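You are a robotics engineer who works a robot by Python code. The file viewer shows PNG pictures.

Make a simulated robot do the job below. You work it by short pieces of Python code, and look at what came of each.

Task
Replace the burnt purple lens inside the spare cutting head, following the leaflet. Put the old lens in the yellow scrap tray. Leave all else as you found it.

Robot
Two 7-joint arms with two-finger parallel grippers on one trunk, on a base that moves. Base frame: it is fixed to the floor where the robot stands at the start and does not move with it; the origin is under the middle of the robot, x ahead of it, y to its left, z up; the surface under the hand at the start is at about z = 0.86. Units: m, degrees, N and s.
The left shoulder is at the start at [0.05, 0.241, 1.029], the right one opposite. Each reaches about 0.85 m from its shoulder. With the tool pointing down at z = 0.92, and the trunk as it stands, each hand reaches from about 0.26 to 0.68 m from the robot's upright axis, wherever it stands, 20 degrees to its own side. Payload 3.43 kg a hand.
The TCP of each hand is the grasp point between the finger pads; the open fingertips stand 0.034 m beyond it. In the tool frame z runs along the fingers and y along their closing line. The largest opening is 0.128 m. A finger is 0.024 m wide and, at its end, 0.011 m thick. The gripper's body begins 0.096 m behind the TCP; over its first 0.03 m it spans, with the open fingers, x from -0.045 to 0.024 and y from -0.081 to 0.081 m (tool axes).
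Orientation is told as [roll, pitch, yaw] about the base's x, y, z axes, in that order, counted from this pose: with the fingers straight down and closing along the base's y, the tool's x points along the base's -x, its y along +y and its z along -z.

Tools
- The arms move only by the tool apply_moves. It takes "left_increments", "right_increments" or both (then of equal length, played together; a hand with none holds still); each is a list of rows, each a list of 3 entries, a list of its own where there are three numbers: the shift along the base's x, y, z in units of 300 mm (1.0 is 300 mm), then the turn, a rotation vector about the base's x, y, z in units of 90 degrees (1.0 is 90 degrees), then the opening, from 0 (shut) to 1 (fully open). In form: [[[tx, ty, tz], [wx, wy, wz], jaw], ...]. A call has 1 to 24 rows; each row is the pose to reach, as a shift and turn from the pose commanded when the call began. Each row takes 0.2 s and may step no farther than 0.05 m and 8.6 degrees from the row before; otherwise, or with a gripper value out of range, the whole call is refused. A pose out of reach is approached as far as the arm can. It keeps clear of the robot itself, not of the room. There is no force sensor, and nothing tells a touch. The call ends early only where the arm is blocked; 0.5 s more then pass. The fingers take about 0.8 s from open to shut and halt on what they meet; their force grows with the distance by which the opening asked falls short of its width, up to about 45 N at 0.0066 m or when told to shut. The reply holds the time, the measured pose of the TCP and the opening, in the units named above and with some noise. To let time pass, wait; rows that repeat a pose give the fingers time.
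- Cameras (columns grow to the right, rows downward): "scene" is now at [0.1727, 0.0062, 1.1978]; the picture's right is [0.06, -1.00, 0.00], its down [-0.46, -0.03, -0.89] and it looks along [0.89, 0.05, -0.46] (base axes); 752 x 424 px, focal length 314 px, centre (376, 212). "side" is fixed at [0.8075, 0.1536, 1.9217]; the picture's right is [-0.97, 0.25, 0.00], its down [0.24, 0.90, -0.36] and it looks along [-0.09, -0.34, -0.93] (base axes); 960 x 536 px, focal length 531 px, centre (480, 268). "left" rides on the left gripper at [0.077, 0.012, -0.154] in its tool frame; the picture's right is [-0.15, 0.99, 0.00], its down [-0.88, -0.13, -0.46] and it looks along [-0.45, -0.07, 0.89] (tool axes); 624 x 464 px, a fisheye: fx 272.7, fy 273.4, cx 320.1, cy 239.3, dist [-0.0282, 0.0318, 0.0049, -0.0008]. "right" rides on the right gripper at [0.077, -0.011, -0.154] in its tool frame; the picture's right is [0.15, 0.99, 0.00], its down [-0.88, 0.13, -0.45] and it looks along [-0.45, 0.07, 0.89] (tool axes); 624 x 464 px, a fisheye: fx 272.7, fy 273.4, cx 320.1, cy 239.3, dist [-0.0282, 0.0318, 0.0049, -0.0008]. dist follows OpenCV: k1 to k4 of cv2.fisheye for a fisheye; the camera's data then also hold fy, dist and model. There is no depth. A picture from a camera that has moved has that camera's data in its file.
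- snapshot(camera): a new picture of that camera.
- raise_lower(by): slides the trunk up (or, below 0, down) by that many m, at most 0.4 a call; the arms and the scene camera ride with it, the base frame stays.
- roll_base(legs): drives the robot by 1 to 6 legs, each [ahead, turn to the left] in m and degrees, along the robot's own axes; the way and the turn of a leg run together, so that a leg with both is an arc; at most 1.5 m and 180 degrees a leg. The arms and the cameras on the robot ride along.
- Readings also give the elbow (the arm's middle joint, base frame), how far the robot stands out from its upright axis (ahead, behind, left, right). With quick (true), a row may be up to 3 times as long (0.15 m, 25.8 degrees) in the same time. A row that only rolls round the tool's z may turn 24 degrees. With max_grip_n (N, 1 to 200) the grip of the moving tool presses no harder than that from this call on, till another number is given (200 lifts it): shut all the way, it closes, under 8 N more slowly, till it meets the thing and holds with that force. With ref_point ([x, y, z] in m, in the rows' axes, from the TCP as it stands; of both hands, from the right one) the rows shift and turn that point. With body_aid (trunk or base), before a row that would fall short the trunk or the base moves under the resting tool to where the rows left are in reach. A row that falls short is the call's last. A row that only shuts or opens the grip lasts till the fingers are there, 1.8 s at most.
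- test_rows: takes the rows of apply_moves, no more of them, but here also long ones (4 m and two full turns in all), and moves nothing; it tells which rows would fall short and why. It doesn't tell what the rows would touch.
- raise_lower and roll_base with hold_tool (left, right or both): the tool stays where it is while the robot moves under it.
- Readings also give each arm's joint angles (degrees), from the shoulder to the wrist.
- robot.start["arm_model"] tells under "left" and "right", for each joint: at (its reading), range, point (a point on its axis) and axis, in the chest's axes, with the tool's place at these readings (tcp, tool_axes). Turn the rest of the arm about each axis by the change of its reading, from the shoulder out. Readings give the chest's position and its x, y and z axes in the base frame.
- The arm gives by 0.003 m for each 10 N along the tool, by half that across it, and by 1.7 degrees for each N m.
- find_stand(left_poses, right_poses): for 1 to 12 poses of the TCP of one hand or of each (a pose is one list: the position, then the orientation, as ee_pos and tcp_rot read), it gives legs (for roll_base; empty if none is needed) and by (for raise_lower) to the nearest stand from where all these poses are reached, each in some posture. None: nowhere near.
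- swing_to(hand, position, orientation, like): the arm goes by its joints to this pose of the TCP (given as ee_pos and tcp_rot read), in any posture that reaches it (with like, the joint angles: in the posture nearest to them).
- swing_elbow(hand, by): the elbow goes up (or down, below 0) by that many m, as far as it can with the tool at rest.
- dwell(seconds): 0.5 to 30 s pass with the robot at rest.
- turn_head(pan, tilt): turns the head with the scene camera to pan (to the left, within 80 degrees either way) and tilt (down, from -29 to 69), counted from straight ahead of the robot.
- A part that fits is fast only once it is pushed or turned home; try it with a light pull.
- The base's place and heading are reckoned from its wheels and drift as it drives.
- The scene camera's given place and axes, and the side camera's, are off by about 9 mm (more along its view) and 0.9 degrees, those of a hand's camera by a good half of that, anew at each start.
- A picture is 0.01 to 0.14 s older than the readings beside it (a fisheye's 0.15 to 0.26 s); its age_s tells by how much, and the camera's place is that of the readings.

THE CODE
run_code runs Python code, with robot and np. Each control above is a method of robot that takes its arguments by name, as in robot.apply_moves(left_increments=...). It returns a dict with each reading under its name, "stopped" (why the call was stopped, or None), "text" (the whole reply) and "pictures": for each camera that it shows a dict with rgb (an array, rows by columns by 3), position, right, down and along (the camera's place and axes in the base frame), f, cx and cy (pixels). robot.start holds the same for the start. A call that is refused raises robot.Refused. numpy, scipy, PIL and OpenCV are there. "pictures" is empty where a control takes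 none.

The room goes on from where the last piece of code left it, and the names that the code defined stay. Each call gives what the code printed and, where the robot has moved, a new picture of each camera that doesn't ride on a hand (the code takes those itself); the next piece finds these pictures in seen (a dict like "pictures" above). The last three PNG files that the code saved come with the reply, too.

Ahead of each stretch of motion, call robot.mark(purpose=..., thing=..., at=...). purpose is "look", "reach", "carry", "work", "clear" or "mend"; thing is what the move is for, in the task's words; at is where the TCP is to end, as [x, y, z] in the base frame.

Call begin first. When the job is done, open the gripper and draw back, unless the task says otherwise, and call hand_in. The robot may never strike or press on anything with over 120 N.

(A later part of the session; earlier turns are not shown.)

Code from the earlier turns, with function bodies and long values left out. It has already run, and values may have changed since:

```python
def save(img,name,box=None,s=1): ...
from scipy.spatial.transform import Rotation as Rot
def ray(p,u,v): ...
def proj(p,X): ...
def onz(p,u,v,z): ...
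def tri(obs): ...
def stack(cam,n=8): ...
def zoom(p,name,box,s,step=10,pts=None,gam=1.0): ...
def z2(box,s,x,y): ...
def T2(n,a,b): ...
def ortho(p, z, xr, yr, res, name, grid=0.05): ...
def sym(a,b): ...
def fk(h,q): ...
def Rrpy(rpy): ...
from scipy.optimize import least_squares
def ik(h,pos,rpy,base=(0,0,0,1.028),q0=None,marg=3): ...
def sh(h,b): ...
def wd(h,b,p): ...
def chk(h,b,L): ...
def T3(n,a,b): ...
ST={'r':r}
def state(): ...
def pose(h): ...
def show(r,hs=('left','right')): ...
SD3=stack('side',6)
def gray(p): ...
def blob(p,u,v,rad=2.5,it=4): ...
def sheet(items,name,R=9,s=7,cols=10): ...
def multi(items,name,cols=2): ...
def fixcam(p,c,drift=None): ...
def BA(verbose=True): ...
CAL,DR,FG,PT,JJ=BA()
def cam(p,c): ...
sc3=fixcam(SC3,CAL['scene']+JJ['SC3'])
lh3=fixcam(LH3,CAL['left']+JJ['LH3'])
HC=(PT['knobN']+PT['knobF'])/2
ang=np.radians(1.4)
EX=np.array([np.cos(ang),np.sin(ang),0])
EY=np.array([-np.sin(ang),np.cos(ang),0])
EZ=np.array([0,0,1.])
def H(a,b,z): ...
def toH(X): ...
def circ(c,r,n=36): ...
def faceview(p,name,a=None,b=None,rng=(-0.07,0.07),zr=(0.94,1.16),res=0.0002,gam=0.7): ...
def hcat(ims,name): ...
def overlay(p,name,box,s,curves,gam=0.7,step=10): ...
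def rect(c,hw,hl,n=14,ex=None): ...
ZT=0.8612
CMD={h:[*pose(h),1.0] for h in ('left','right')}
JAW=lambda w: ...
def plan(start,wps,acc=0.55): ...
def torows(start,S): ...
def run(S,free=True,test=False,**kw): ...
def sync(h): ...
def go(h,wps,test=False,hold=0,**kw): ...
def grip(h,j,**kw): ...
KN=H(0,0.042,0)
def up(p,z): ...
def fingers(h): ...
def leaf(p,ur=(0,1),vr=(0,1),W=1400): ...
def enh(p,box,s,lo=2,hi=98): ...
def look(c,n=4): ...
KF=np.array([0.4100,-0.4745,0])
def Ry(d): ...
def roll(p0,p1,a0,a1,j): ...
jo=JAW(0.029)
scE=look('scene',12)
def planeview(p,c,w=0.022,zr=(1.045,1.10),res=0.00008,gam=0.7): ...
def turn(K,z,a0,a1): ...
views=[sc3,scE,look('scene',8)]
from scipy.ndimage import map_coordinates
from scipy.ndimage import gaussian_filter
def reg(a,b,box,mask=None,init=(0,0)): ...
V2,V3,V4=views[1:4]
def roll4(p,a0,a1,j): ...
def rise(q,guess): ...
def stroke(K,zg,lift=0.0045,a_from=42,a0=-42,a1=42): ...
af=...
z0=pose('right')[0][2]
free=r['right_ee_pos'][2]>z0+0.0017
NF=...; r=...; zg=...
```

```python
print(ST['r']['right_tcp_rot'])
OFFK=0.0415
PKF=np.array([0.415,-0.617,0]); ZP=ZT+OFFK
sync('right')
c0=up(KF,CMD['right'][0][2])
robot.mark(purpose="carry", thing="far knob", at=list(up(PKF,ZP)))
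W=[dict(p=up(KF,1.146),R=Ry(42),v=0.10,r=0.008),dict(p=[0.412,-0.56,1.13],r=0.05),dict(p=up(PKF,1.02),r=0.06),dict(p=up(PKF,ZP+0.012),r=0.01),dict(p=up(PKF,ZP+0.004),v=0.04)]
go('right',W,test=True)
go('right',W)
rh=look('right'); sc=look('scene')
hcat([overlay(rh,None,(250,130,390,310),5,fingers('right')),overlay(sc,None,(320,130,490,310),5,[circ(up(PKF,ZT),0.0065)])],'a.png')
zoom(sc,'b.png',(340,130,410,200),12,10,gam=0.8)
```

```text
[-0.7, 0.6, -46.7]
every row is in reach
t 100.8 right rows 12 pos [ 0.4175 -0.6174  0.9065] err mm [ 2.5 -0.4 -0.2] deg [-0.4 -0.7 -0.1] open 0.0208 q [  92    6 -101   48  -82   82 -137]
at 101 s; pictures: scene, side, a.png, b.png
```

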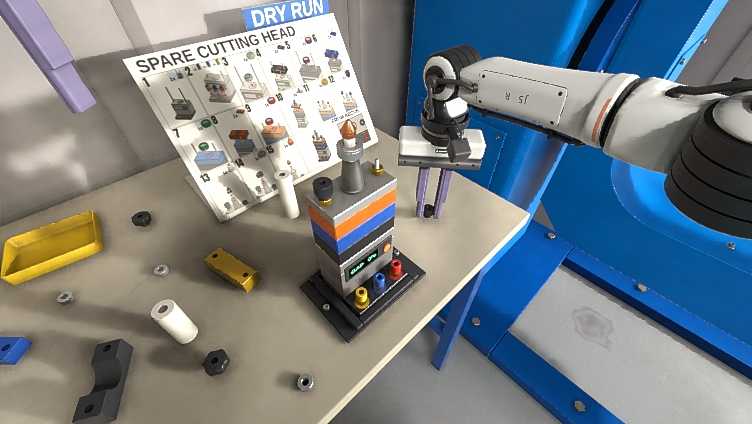

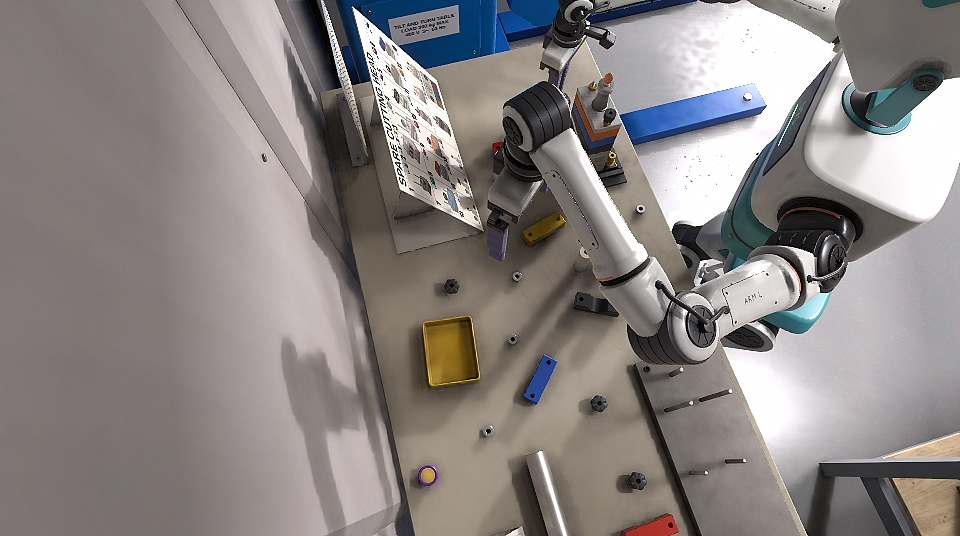

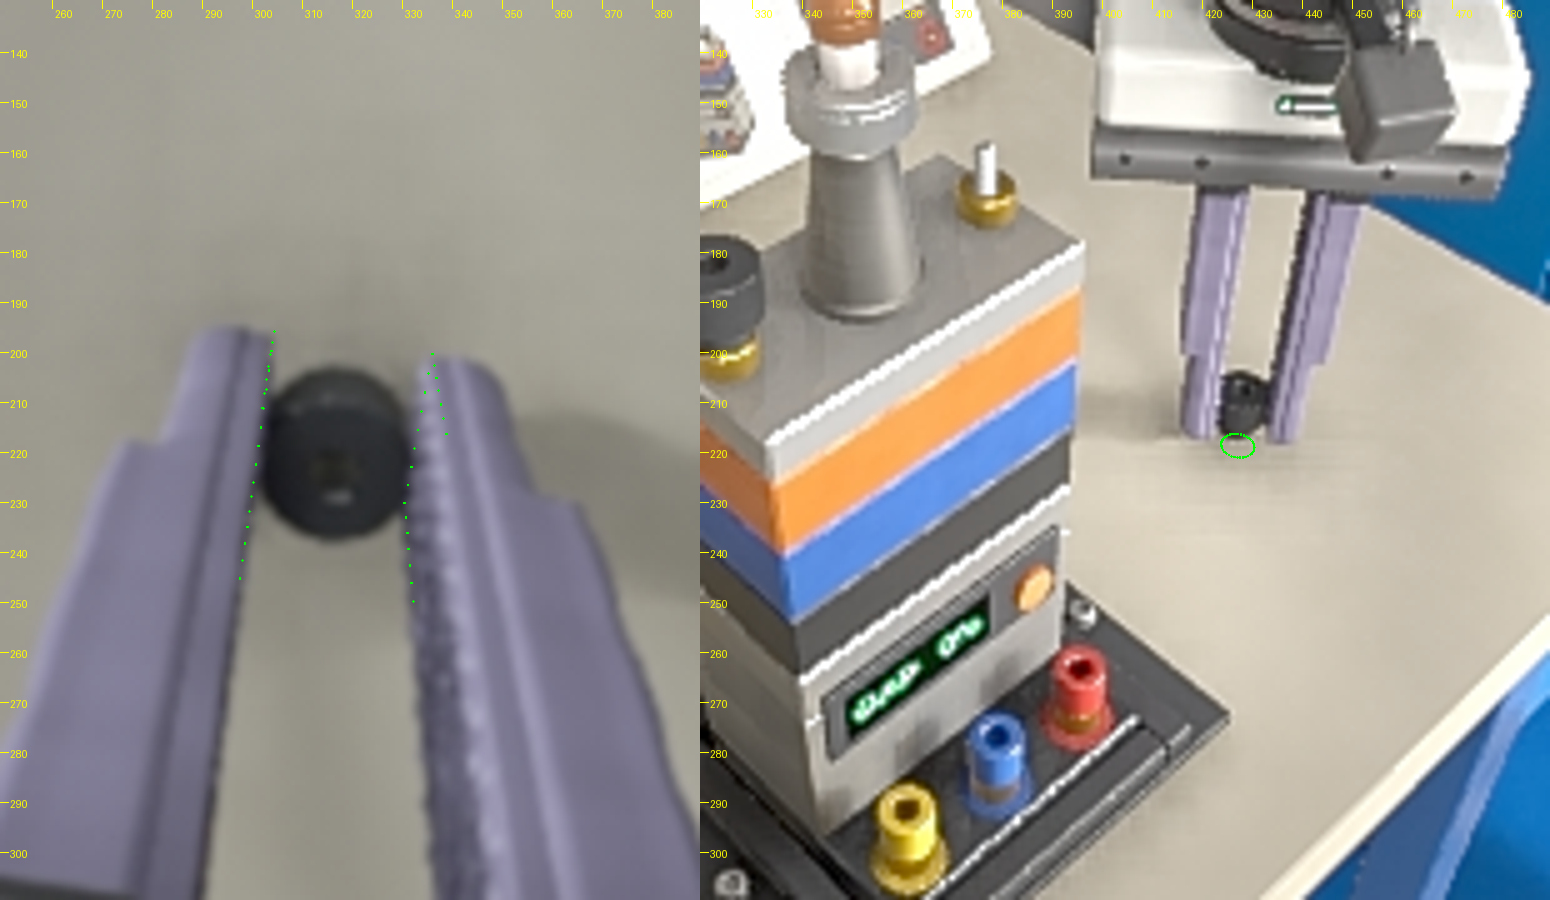

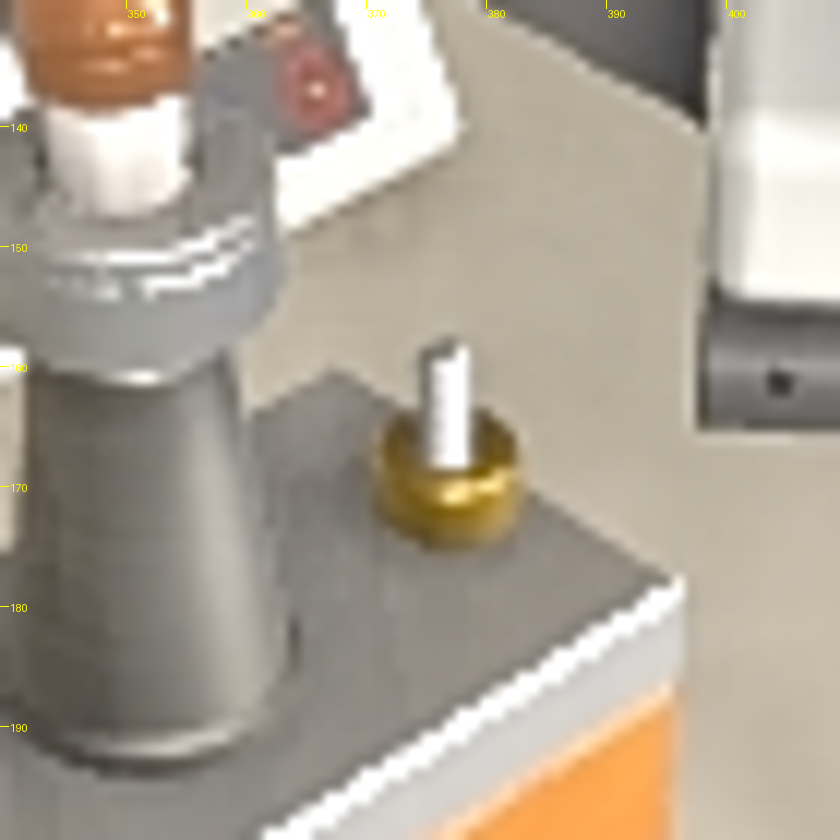

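```python
def knobcur(b): return [circ(b,0.006),circ(b+[0,0,.008],0.0105),circ(b+[0,0,.024],0.0105),circ(b+[0,0,.024],0.003,12)]
p,R=pose('right'); b=p+R@np.array([0,0,OFFK])
sc=look('scene',8)
hcat([overlay(sc,None,(405,190,450,230),16,knobcur(b)+fingers('right')),overlay(rh,None,(290,190,345,245),12,knobcur(b)+fingers('right'))],'a.png')
hcat([planeview(sc,KF.copy(),w=0.014,zr=(1.04,1.10)),planeview(sc,KN.copy(),w=0.014,zr=(1.04,1.10))],'b.png')
```

```text
at 101 s; pictures: a.png, b.png
```

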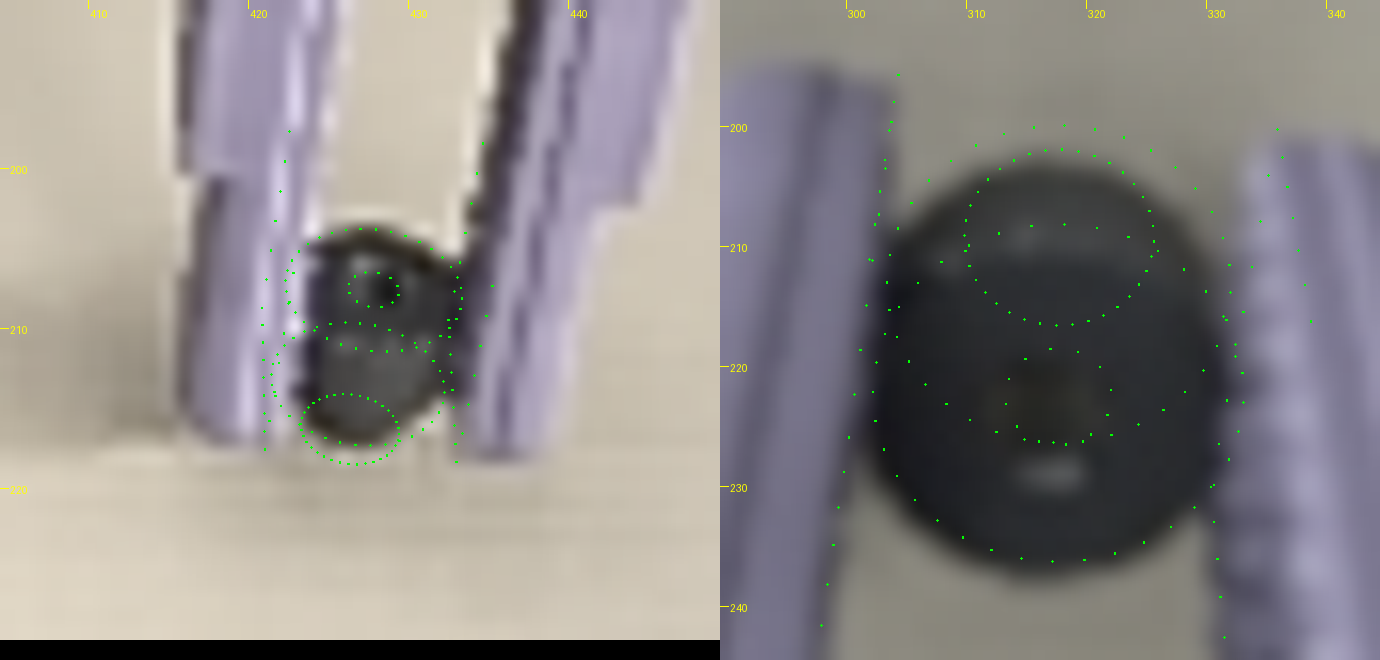

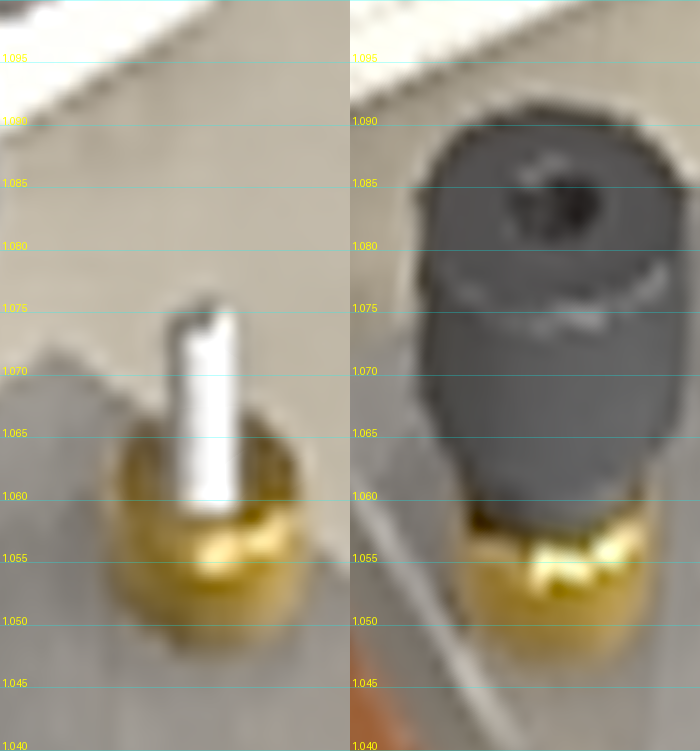

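```python
sync('right')
PKF=up(CMD['right'][0],0)
r=go('right',[dict(p=up(PKF,ZP-0.0028),R=Ry(42),v=0.02)])
```

```text
t 101.6 right rows 2 pos [ 0.4174 -0.6195  0.9008] err mm [-0.1 -2.1  0.9] deg [ 0.2 -0.2  0.2] open 0.0208 q [  91    5 -101   46  -81   82 -139]
at 102 s; pictures: scene, side
```

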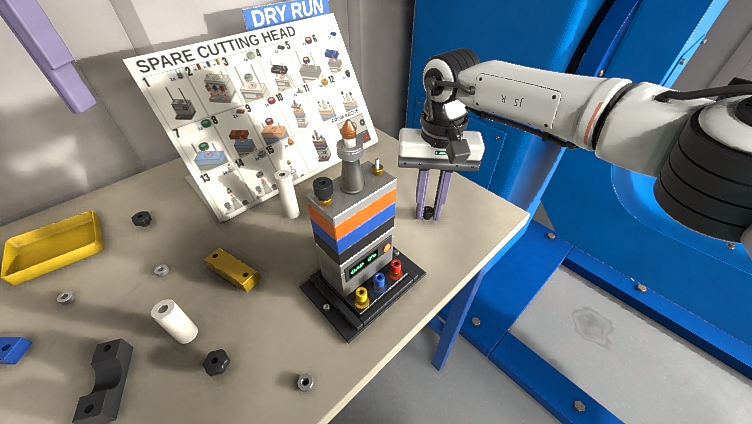

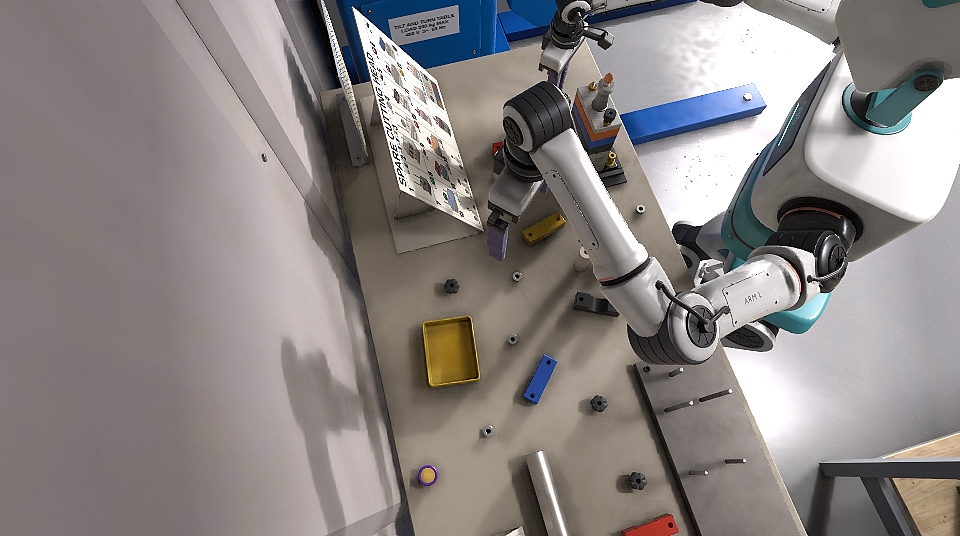

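```python
r=go('right',[dict(p=CMD['right'][0]-[0,0,0.0015],v=0.02)])
sc=look('scene',8); p,R=pose('right')
overlay(sc,'a.png',(405,190,450,230),16,[circ(up(p,ZT),0.006)]+fingers('right'));
```

```text
t 101.9 right rows 1 pos [ 0.4175 -0.6195  0.9008] err mm [ 0.  -2.1  2.4] deg [ 0.1 -0.1  0.2] open 0.0208 q [  91    5 -101   46  -81   82 -139]
at 102 s; pictures: scene, side, a.png
```

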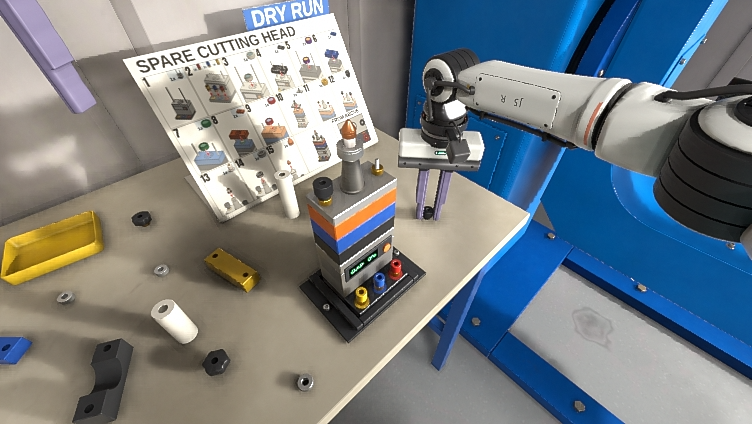

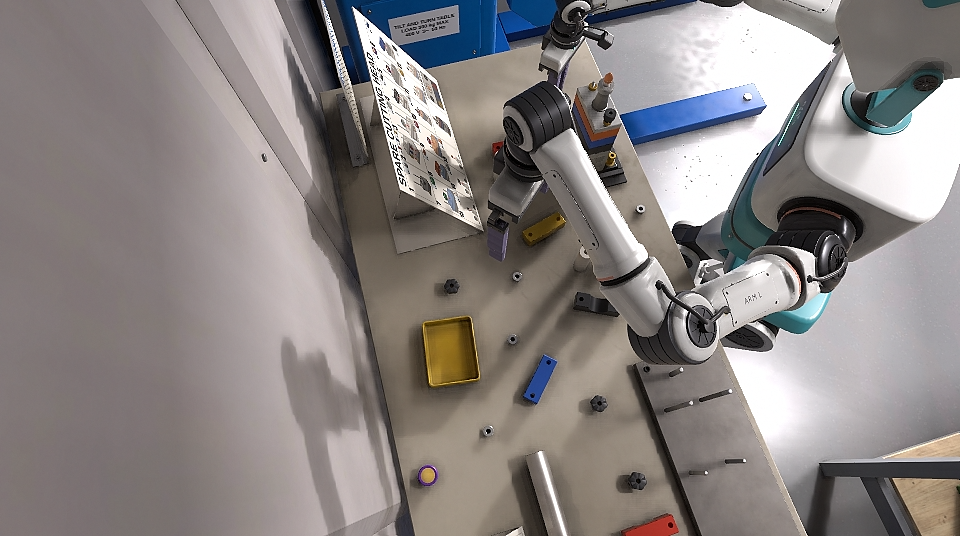

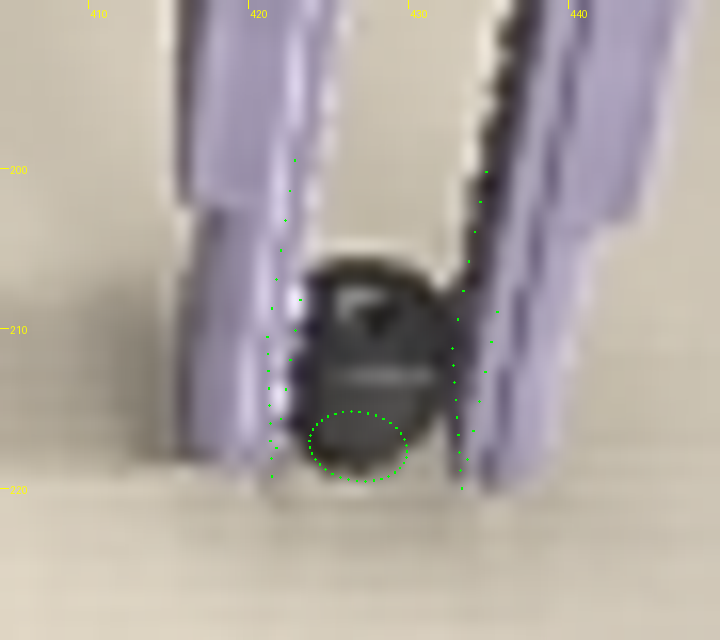

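```python
PUT={}
PUT['knobF']=pose('right')
def release(h,w,relax=True):
    p=CMD[h][0].copy()
    S=[]
    if relax:
        m=pose(h)[0]; p=CMD[h][0]+0.7*(m-CMD[h][0]); S.append((p,CMD[h][1],CMD[h][2]))
    S.append((p,CMD[h][1],JAW(w)))
    return S
robot.mark(purpose="clear", thing="far knob", at=list(up(PKF,0.96)))
run({'right':release('right',0.034)})
KN=np.array([0.4081,-0.3908,0]); ZS=1.1068
robot.mark(purpose="reach", thing="near knob of the cutting head", at=list(up(KN,ZS)))
p=CMD['right'][0]
W=[dict(p=up(p,0.935),v=0.15,r=0.01),dict(p=[0.415,-0.605,1.06],R=Ry(25),r=0.06),dict(p=[0.412,-0.52,1.205],R=Ry(0),r=0.06),dict(p=[0.408,-0.385,1.205],R=Ry(-36),r=0.035),dict(p=up(KN,1.132),R=Ry(-44),v=0.15)]
go('right',W,test=True)
go('right',W)
rh=look('right'); sc=look('scene')
hcat([overlay(rh,None,(250,130,390,310),5,fingers('right')+knobcur(up(KN,1.061))),overlay(sc,None,(280,70,450,250),5,knobcur(up(KN,1.061))+knobcur(up(PUT['knobF'][0],ZT-0.002))+fingers('right'))],'a.png')
```

```text
t 102.8 right rows 2 pos [ 0.4177 -0.6195  0.9002] err mm [ 0.2 -0.6  0.1] deg [ 0.1 -0.1  0.2] open 0.0336 q [  91    5 -101   46  -81   82 -139] 
every row is in reach
t 106.4 right rows 16 pos [ 0.4065 -0.3932  1.1317] err mm [-1.6 -2.4 -0.3] deg [ 0.3 -0.1  0.3] open 0.0336 q [121  -5 -95  65 -59  96 -23]
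at 106 s; pictures: scene, side, a.png
```

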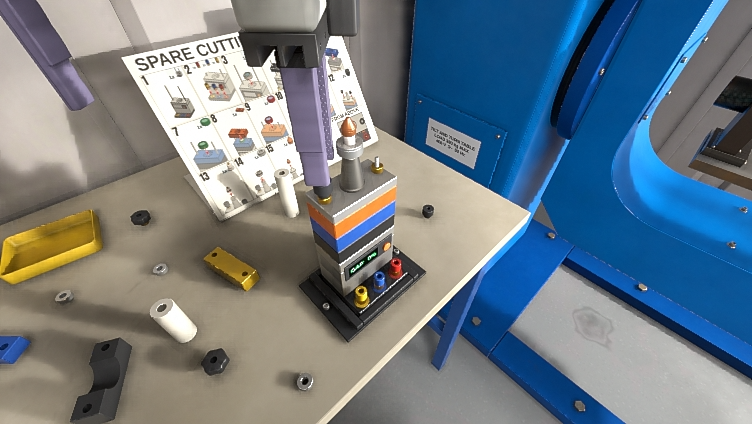

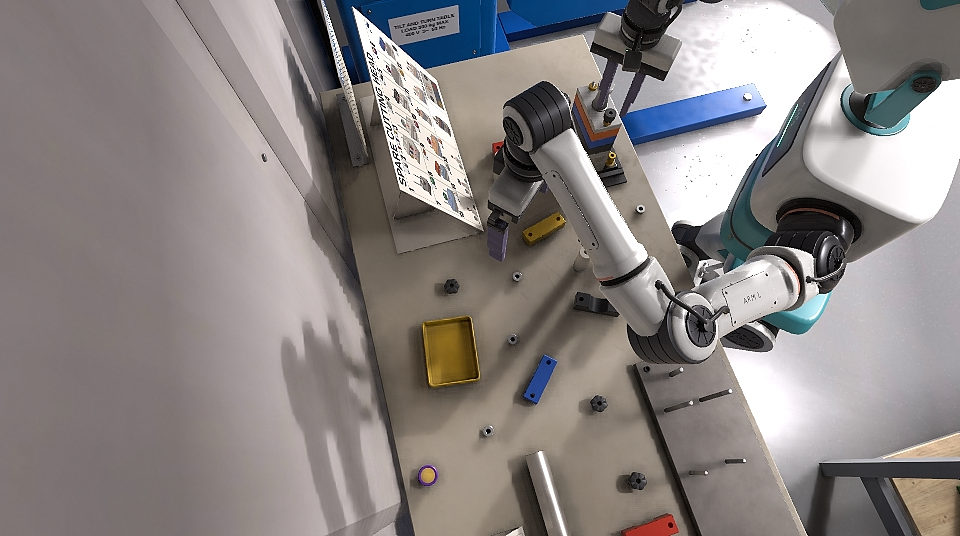

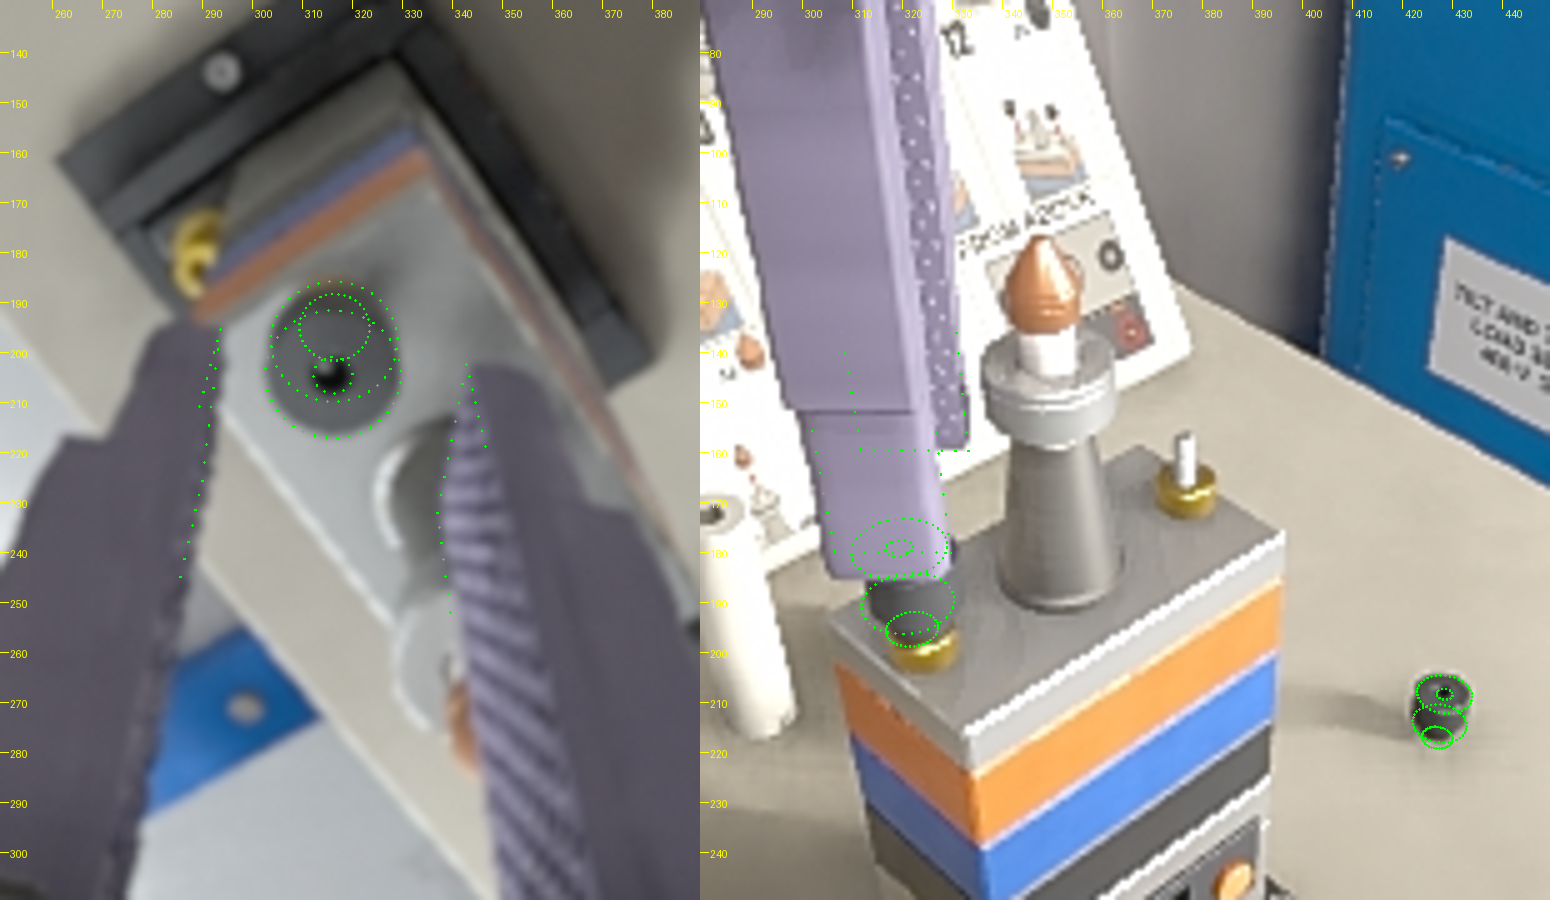

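```python
sc=look('scene',8); lh=look('left',8); sdn=look('side',6)
def regs(a,b,items):
    for n,box in items: print('  ',n,reg(a,b,box))
print('scene'); regs(sc3,sc,[('nutA',(296,372,316,392)),('yellow block',(200,245,260,295)),('star1',(200,345,232,378)),('base corner L',(296,270,320,310)),('base corner R',(405,258,430,285)),('base front',(335,320,365,345)),('plugs',(352,258,402,310)),('display',(340,243,390,283)),('nozzle',(338,118,358,140)),('corner',(383,170,397,205)),('cone',(338,183,364,195))])
print('left'); regs(lh3,lh,[('nutA',(142,98,158,113)),('yellow block',(210,148,270,185)),('base',(150,150,190,190)),('tower',(112,185,145,225)),('plugY',(122,164,140,180))])
print('side'); regs(SD3,sdn,[('nutA',(634,202,648,216)),('base',(606,176,630,190)),('plugY',(604,150,618,168)),('tower',(592,126,620,150))])
hcat([enh(q,(295,225,430,345),5) for q in (sc3,sc)],'a.png')
```

```text
scene
   nutA [-0.2913 -0.1037]
   yellow block [-0.1919 -0.2282]
   star1 [-0.2127 -0.2004]
   base corner L [-0.092  -0.2579]
   base corner R [ 0.2662 -0.1582]
   base front [-0.039 -0.138]
   plugs [ 1.5754 -0.334 ]
   display [ 1.5504 -0.2305]
   nozzle [ 1.6917 -0.5212]
   corner [ 1.5851 -0.5008]
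   cone [ 1.9245 -0.4318]
left
   nutA [0.0677 0.0097]
   yellow block [-0.0402 -0.0068]
   base [-0.1457  0.0248]
   tower [-0.8682  0.1076]
   plugY [-0.7642  0.4383]
side
   nutA [ 0.0005 -0.0046]
   base [ 0.0015 -0.0005]
   plugY [ 0.3856 -0.9405]
   tower [ 0.3066 -0.5582]
at 106 s; pictures: a.png
```

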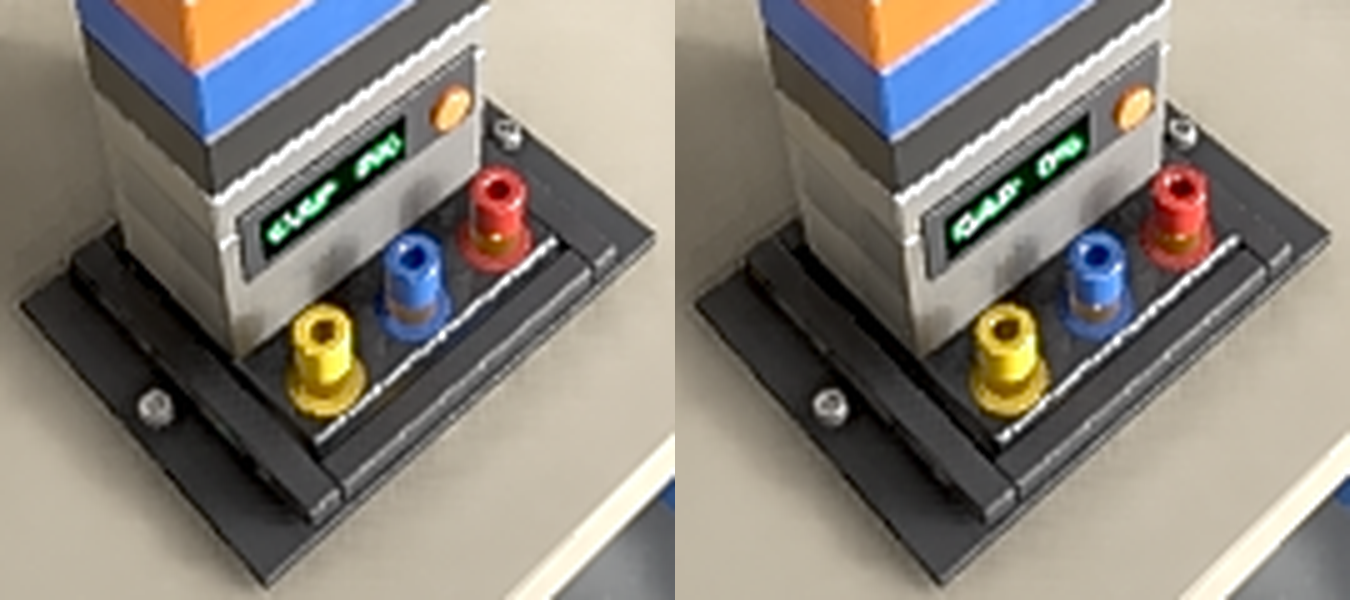

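```python
HC0=HC.copy(); ANG0=ang
def H0(a,b,z): return HC0+a*np.array([np.cos(ANG0),np.sin(ANG0),0])+b*np.array([-np.sin(ANG0),np.cos(ANG0),0])+z*EZ
STAT=[(PT[n],R) for n,R in (('nutA',9),('star1',13),('y1',8),('y2',8),('w1',10),('nutB',9),('k1',8),('w2',7))]+[(onz(sc3,326,306.5,0.868),6),(onz(sc3,349,339,0.862),7),(onz(sc3,423,272,0.862),6),(onz(sc3,528,213,0.861),8)]
HEADP=[(PT['plugY'],7),(PT['plugB'],6),(PT['plugR'],6),(H0(-0.028,-0.034,0.939),6),(H0(-0.028,0.022,0.937),8),(H0(-0.028,-0.003,0.939),7),(H0(-0.028,0.051,0.955),6)]
def patch(ref,q,X,R,Xn=None):
    u0=proj(ref,X); u1=proj(q,X if Xn is None else Xn)
    box=(u0[0]-R,u0[1]-R,u0[0]+R,u0[1]+R)
    d=reg(ref,q,box,init=tuple(u1-u0))
    A=gaussian_filter(gray(ref),0.7); Bq=gaussian_filter(gray(q),0.7)
    ys,xs=np.mgrid[box[1]:box[3],box[0]:box[2]]
    c=np.corrcoef(map_coordinates(A,[ys.ravel(),xs.ravel()],order=1),map_coordinates(Bq,[ys.ravel()+d[1],xs.ravel()+d[0]],order=1))[0,1]
    return u0+d,c
HP=np.array([-0.0014,-0.0019,0.0])
def moved(X,hp): return Rot.from_euler('z',hp[2]).apply(X-HC0)+HC0+[hp[0],hp[1],0]
def track(q=None,verbose=True):
    global HP,HC,EX,EY,ang,KF,KN
    q=look('scene',6) if q is None else q
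    o=[(X,*patch(sc3,q,X,R)) for X,R in STAT]; o=[(X,u) for X,u,c in o if c>0.85]
    s=least_squares(lambda c:np.r_[np.concatenate([(proj(fixcam(q,c),X)-u)/0.15 for X,u in o]),c[:3]/0.0005,c[3:]/0.001],np.zeros(6),loss='soft_l1',x_scale=0.001)
    q=fixcam(q,s.x)
    h=[(X,*patch(sc3,q,X,R,moved(X,HP))) for X,R in HEADP]; h=[(X,u) for X,u,c in h if c>0.8]
    if len(h)>=3:
        f=lambda hp:np.r_[np.concatenate([(proj(q,moved(X,hp))-u)/0.15 for X,u in h]),(hp[2]-HP[2])/0.02]
        s2=least_squares(f,HP,loss='soft_l1',x_scale=0.001); HP=s2.x
        HC=HC0+[HP[0],HP[1],0]; ang=ANG0+HP[2]; EX=np.array([np.cos(ang),np.sin(ang),0]); EY=np.cross(EZ,EX)
        KF=H(0,-0.042,0); KN=H(0,0.042,0)
        if verbose: print('track: static',len(o),'head',len(h),'shift mm',HP[:2]*1000,'yaw %.2f'%np.degrees(HP[2]),'rms px %.2f'%(0.15*np.sqrt(np.mean(f(HP)**2))),'KN',KN[:2],'KF',KF[:2])
    else: print('track: head hidden',len(h))
    return q
for q in (scE,views[-2],views[-1]): track(q)
sc=track(sc)
overlay(sc,'a.png',(295,110,405,230),9,[rect(H(0,0,1.0548),0.028,0.051),circ(H(0,0,1.055),0.015),circ(H(0,0,1.145),0.001),circ(up(KF,1.0745),0.003,12),circ(up(KF,1.0615),0.008),circ(up(KF,1.055),0.008),circ(up(KN,1.055),0.008)]);
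```

```text
track: static 12 head 7 shift mm [ 0.3009 -1.4478] yaw 0.47 rms px 0.09 KN [ 0.4076 -0.3918] KF [ 0.4103 -0.4757]
track: static 12 head 7 shift mm [-0.742  -1.8037] yaw 0.28 rms px 0.10 KN [ 0.4067 -0.3921] KF [ 0.4092 -0.4761]
track: static 12 head 7 shift mm [-1.4228 -1.7329] yaw 0.34 rms px 0.08 KN [ 0.406 -0.392] KF [ 0.4085 -0.476 ]
track: static 12 head 7 shift mm [-1.5481 -1.5636] yaw 0.27 rms px 0.11 KN [ 0.4059 -0.3919] KF [ 0.4083 -0.4758]
at 106 s; pictures: a.png
```

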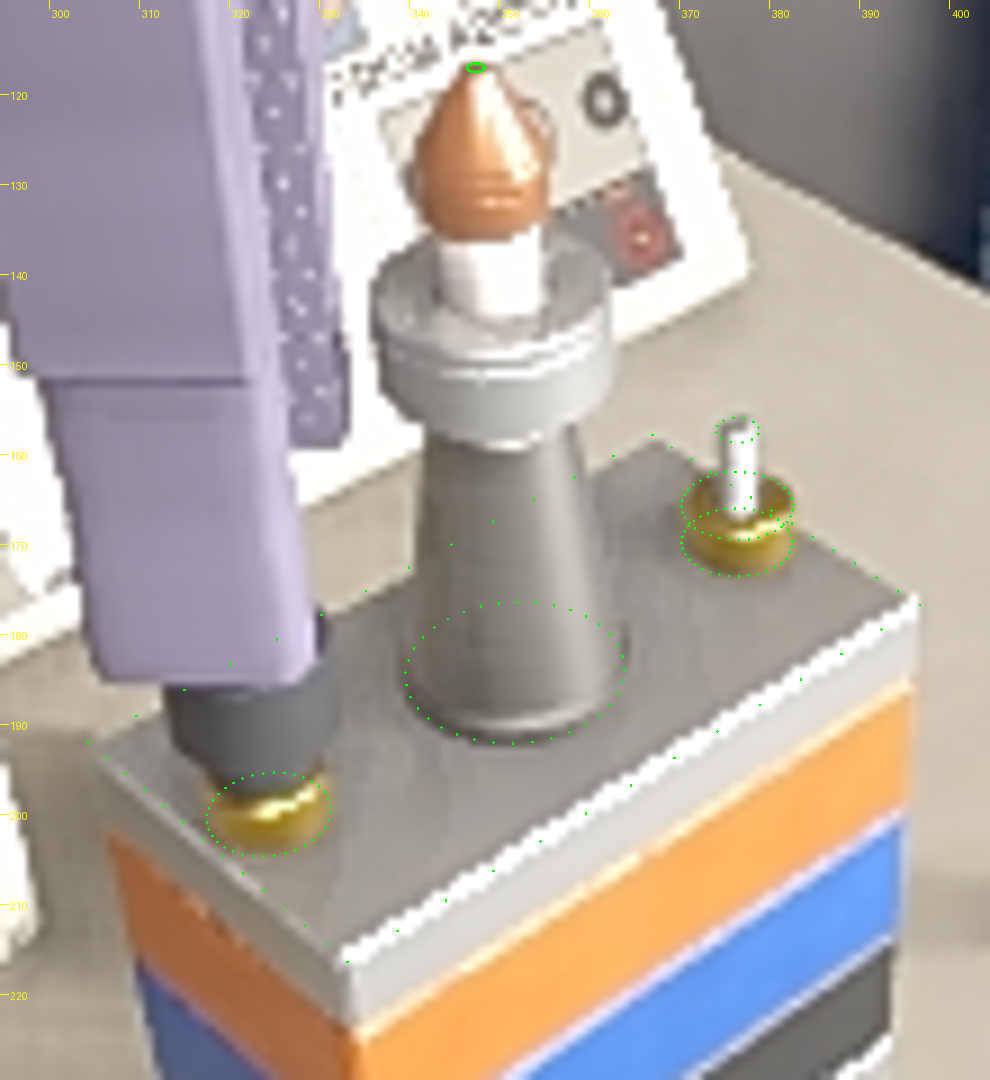

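```python
def nudge(h,k=0.5):
    p,R=pose(h); CMD[h][0]=CMD[h][0]+k*(p-CMD[h][0])
    CMD[h][1]=Rot.from_rotvec(k*Rot.from_matrix(R@CMD[h][1].T).as_rotvec()).as_matrix()@CMD[h][1]
nudge('right',0.6)
A=44; jo=JAW(0.0285)
def rollS(p,a0,a1,j): return [(p,Ry(a0+(a1-a0)*x),j) for x in (0.26,0.53,0.80,1.0)]
def cycle(p,a0,a1):
    """open at a1, roll back to a0, shut, turn to a1"""
    return [(p,Ry(a1),jo)]+rollS(p,a1,a0,jo)+[(p,Ry(a0),0.0)]+rollS(p,a0,a1,0.0)
pk=up(KN,ZS)
go('right',[dict(p=pk,R=Ry(-A),j=jo,v=0.08)])
grip('right',0.0)
robot.mark(purpose="work", thing="near knob (unscrew it)", at=list(pk))
run({'right':rollS(pk,-A,A,0.0)+cycle(pk,-A,A)}); NN=4*A
sc=track(); VN=[sc3,sc]
hcat([planeview(q,k.copy(),w=0.014,zr=(1.04,1.11)) for q,k in ((sc3,H0(0,0.042,0)),(sc,KN))]+[overlay(look('right'),None,(250,130,390,310),5,fingers('right'))],'a.png')
```

```text
t 107.5 right rows 3 pos [ 0.4064 -0.392   1.1077] err mm [ 0.5 -0.1  0.9] deg [-0.1 -0.3  0.1] open 0.0287 q [120  -4 -98  68 -59  92 -22] 
t 108.3 right rows 1 pos [ 0.4061 -0.3923  1.1047] err mm [ 0.2 -0.4 -2.1] deg [-0.1 -0.2  0.1] open 0.0202 q [120  -4 -98  68 -58  92 -22] 
t 112.7 right rows 14 pos [ 0.4064 -0.3916  1.1062] err mm [ 0.5  0.3 -0.6] deg [-0.1 -0.3  0. ] open 0.0202 q [ 113   -4  -88   69  -69   98 -106] 
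track: static 12 head 7 shift mm [-1.3987 -1.5962] yaw 0.24 rms px 0.10 KN [ 0.4061 -0.3919] KF [ 0.4085 -0.4759]
at 113 s; pictures: scene, side, a.png
```

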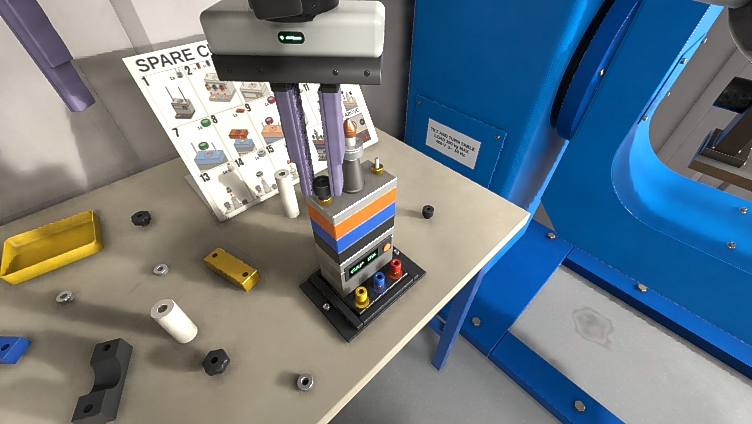

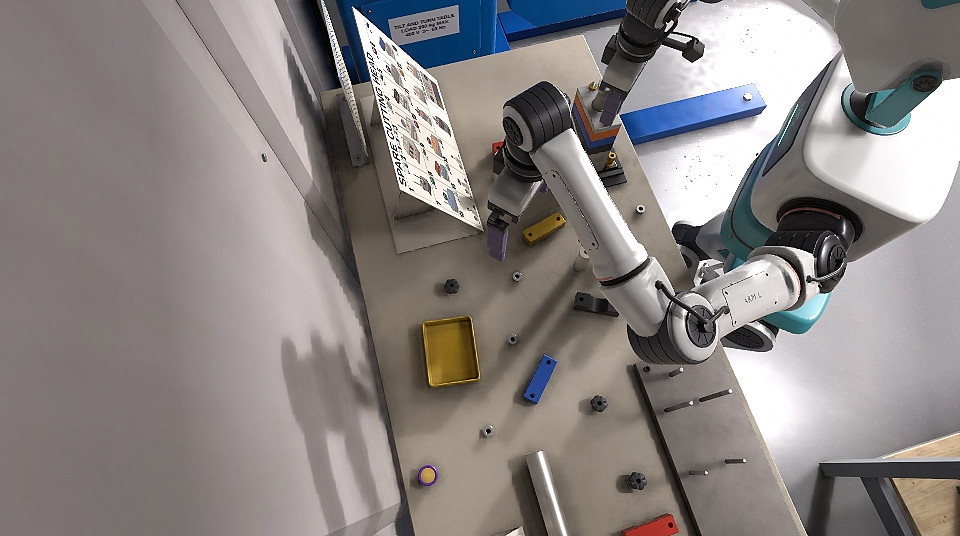

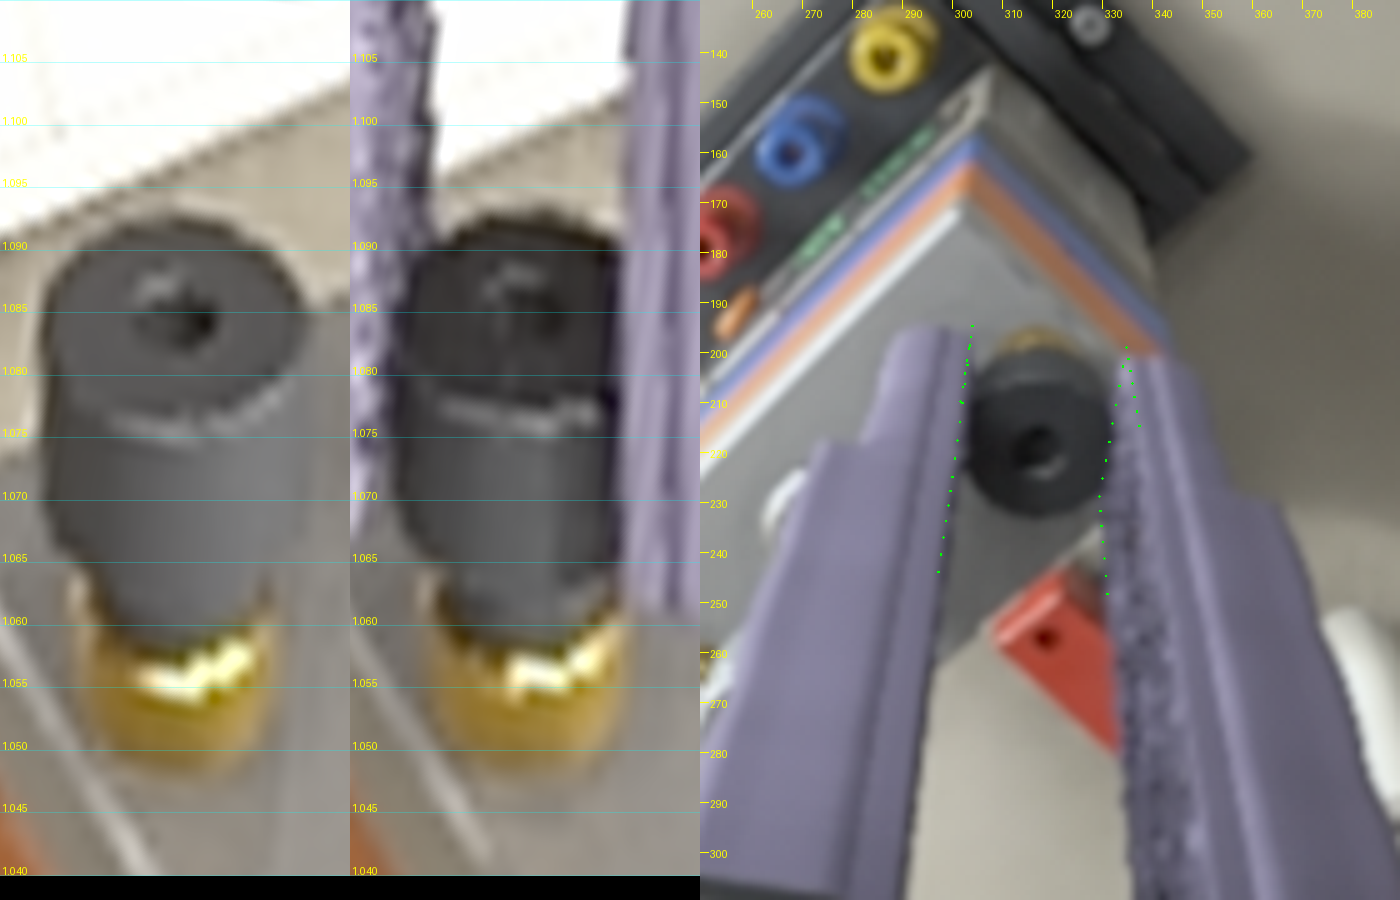

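```python
for i in range(6):
    run({'right':cycle(pk,-A,A)+cycle(pk,-A,A)}); NN+=4*A
sc=track(); VN.append(sc); print(NN)
def cycle_lift(p,a0,a1,lift=0.0045):
    s=np.sign(a1-a0)*7; S=[(CMD['right'][0],Ry(a1),jo)]
    if np.linalg.norm(CMD['right'][0]-p)>1e-5: S+=[(p,Ry(a1-s),jo)]+rollS(p,a1-s,a0,jo)
    else: S+=rollS(p,a1,a0,jo)
    p2=p+[0,0,lift]
    return S+[(p,Ry(a0),0.0),(p2,Ry(a0+s),0.0)]+rollS(p2,a0+s,a1,0.0)
for i in range(4):
    r=run({'right':cycle_lift(pk,-A,A,0.0055)}); NN+=2*A
    print(NN)
    if r['right_ee_pos'][2]>pk[2]+0.0033: break
sc=track(); VN.append(sc)
hcat([planeview(q,KN.copy(),w=0.014,zr=(1.04,1.11)) for q in VN[1:]],'a.png')
```

```text
t 119.6 right rows 20 pos [ 0.4063 -0.3914  1.1063] err mm [ 0.4  0.5 -0.5] deg [ 0.  -0.1  0.2] open 0.0203 q [ 113   -4  -88   69  -69   99 -107] 
t 126.0 right rows 20 pos [ 0.4063 -0.3914  1.1062] err mm [ 0.4  0.5 -0.6] deg [0.  0.  0.1] open 0.0205 q [ 113   -4  -87   69  -69   99 -106] 
t 132.9 right rows 20 pos [ 0.4063 -0.3915  1.106 ] err mm [ 0.4  0.4 -0.8] deg [ 0.1 -0.4 -0.1] open 0.0206 q [ 112   -4  -86   69  -70   99 -106] 
t 139.5 right rows 20 pos [ 0.4062 -0.3913  1.1063] err mm [ 0.3  0.6 -0.5] deg [ 0.  -0.3  0.3] open 0.0206 q [ 112   -4  -87   69  -70   99 -106] 
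t 146.2 right rows 20 pos [ 0.4068 -0.3919  1.1061] err mm [ 0.9 -0.  -0.7] deg [ 0.3 -0.1 -0. ] open 0.0205 q [ 112   -4  -86   68  -70   99 -106] 
t 152.8 right rows 20 pos [ 0.4069 -0.3919  1.1067] err mm [ 1.  -0.  -0.1] deg [ 0.1 -0.2  0. ] open 0.0204 q [ 112   -4  -86   68  -70  100 -106] 
track: static 12 head 7 shift mm [-1.2575 -1.3827] yaw 0.16 rms px 0.11 KN [ 0.4063 -0.3917] KF [ 0.4085 -0.4757]
1232
t 156.9 right rows 11 pos [ 0.4087 -0.3926  1.1075] err mm [ 2.8 -0.7 -4.8] deg [ 0.1 -0.2  0.3] open 0.0203 q [ 112   -4  -86   68  -70  100 -107] 
1320
t 161.2 right rows 12 pos [ 0.409  -0.3927  1.1074] err mm [ 3.1 -0.8 -4.9] deg [ 0.1 -0.1  0.1] open 0.0203 q [ 112   -4  -86   68  -70  100 -107] 
1408
t 165.0 right rows 12 pos [ 0.4081 -0.3917  1.1131] err mm [2.2 0.2 0.8] deg [-0.2 -0.4 -0.2] open 0.0203 q [ 113   -4  -86   68  -70  100 -106] 
1496
track: static 12 head 7 shift mm [-0.7725 -1.3478] yaw -0.30 rms px 0.07 KN [ 0.4071 -0.3916] KF [ 0.4087 -0.4756]
at 165 s; pictures: scene, side, a.png
```

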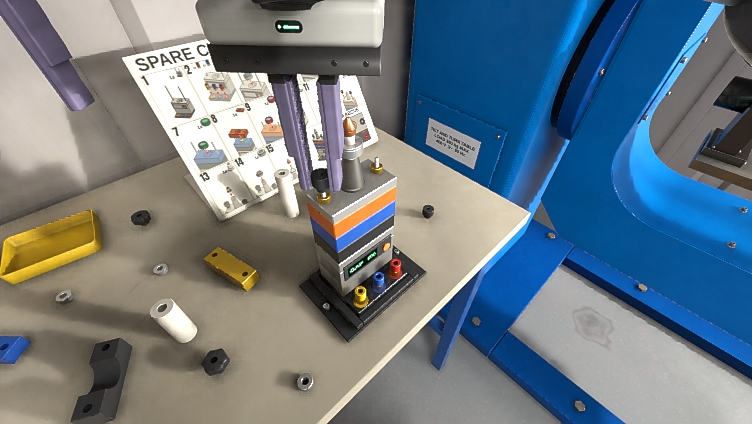

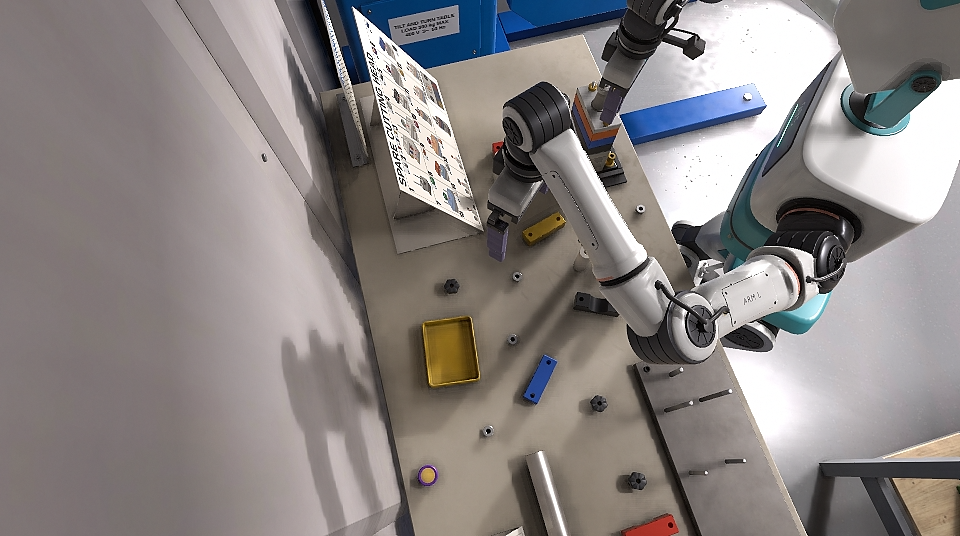

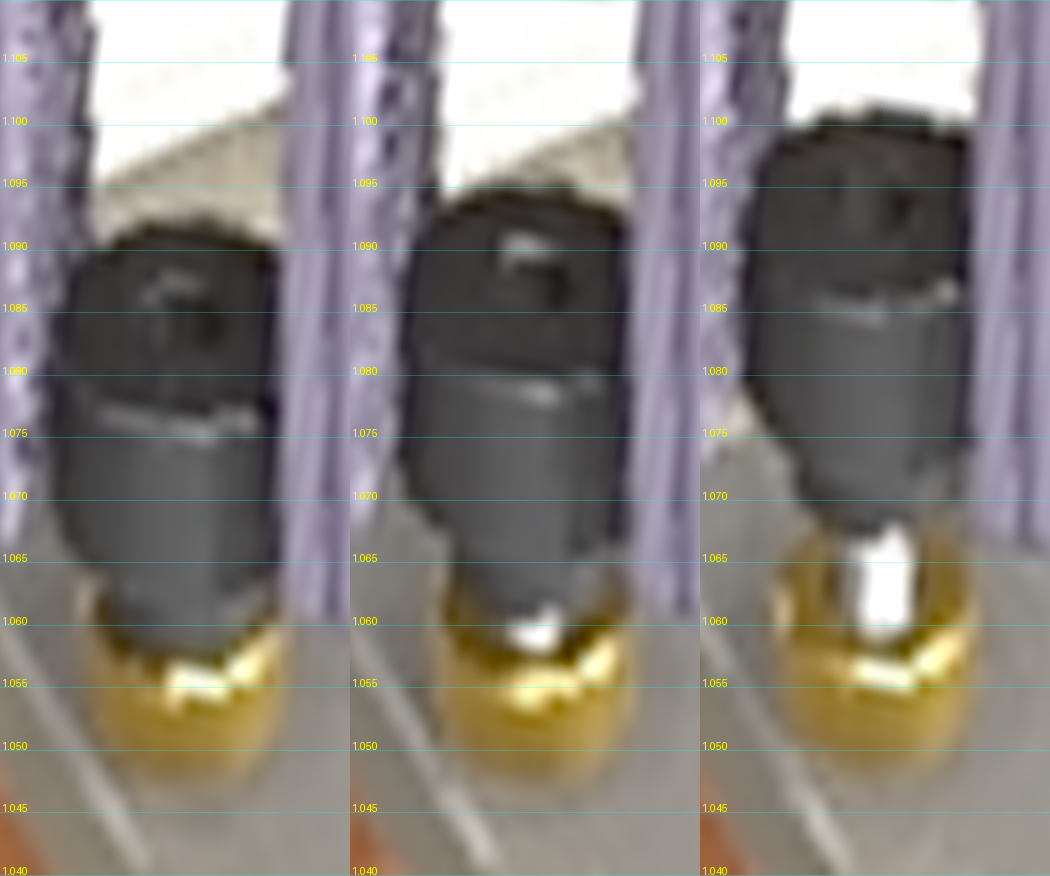

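```python
PKN=np.array([0.424,-0.268,0])
robot.mark(purpose="carry", thing="near knob", at=list(up(PKN,0.901)))
p=CMD['right'][0]
W=[dict(p=up(p,1.140),v=0.10,r=0.008),dict(p=[0.415,-0.30,1.125],r=0.04),dict(p=up(PKN,1.03),r=0.05),dict(p=up(PKN,0.912),r=0.005),dict(p=up(PKN,0.8995),v=0.025)]
go('right',W,test=True)
go('right',W)
sc=track(); p,R=pose('right')
u=proj(sc,up(p,ZT)).astype(int)
overlay(sc,'a.png',(u[0]-40,u[1]-50,u[0]+40,u[1]+20),10,[circ(up(p,ZT),0.006)]+fingers('right'));
```

```text
right hand would fall short: row 5, 6, 7, 8, 9, 10, 11, 12, 13 (row 5: the arm would meet the robot's body; short by 0.012 m and 0.0 degrees; no clear posture reaches the last pose from here; it does with the tool turned by [15.0, 0.0, 0.0] degrees about the base axes; with body_aid the robot looks for a place from which the rows are in reach)
t 166.5 right rows 13 pos [ 0.4186 -0.293   1.0961] err mm [ -5.4 -25.  196.6] deg [ 0.1 -0.2  0.1] open 0.0203 q [113 -16 -85  65 -69  97 -97] 
track: static 12 head 7 shift mm [-0.828  -1.3287] yaw -0.35 rms px 0.09 KN [ 0.4071 -0.3916] KF [ 0.4086 -0.4756]
at 166 s; pictures: scene, side, a.png
```

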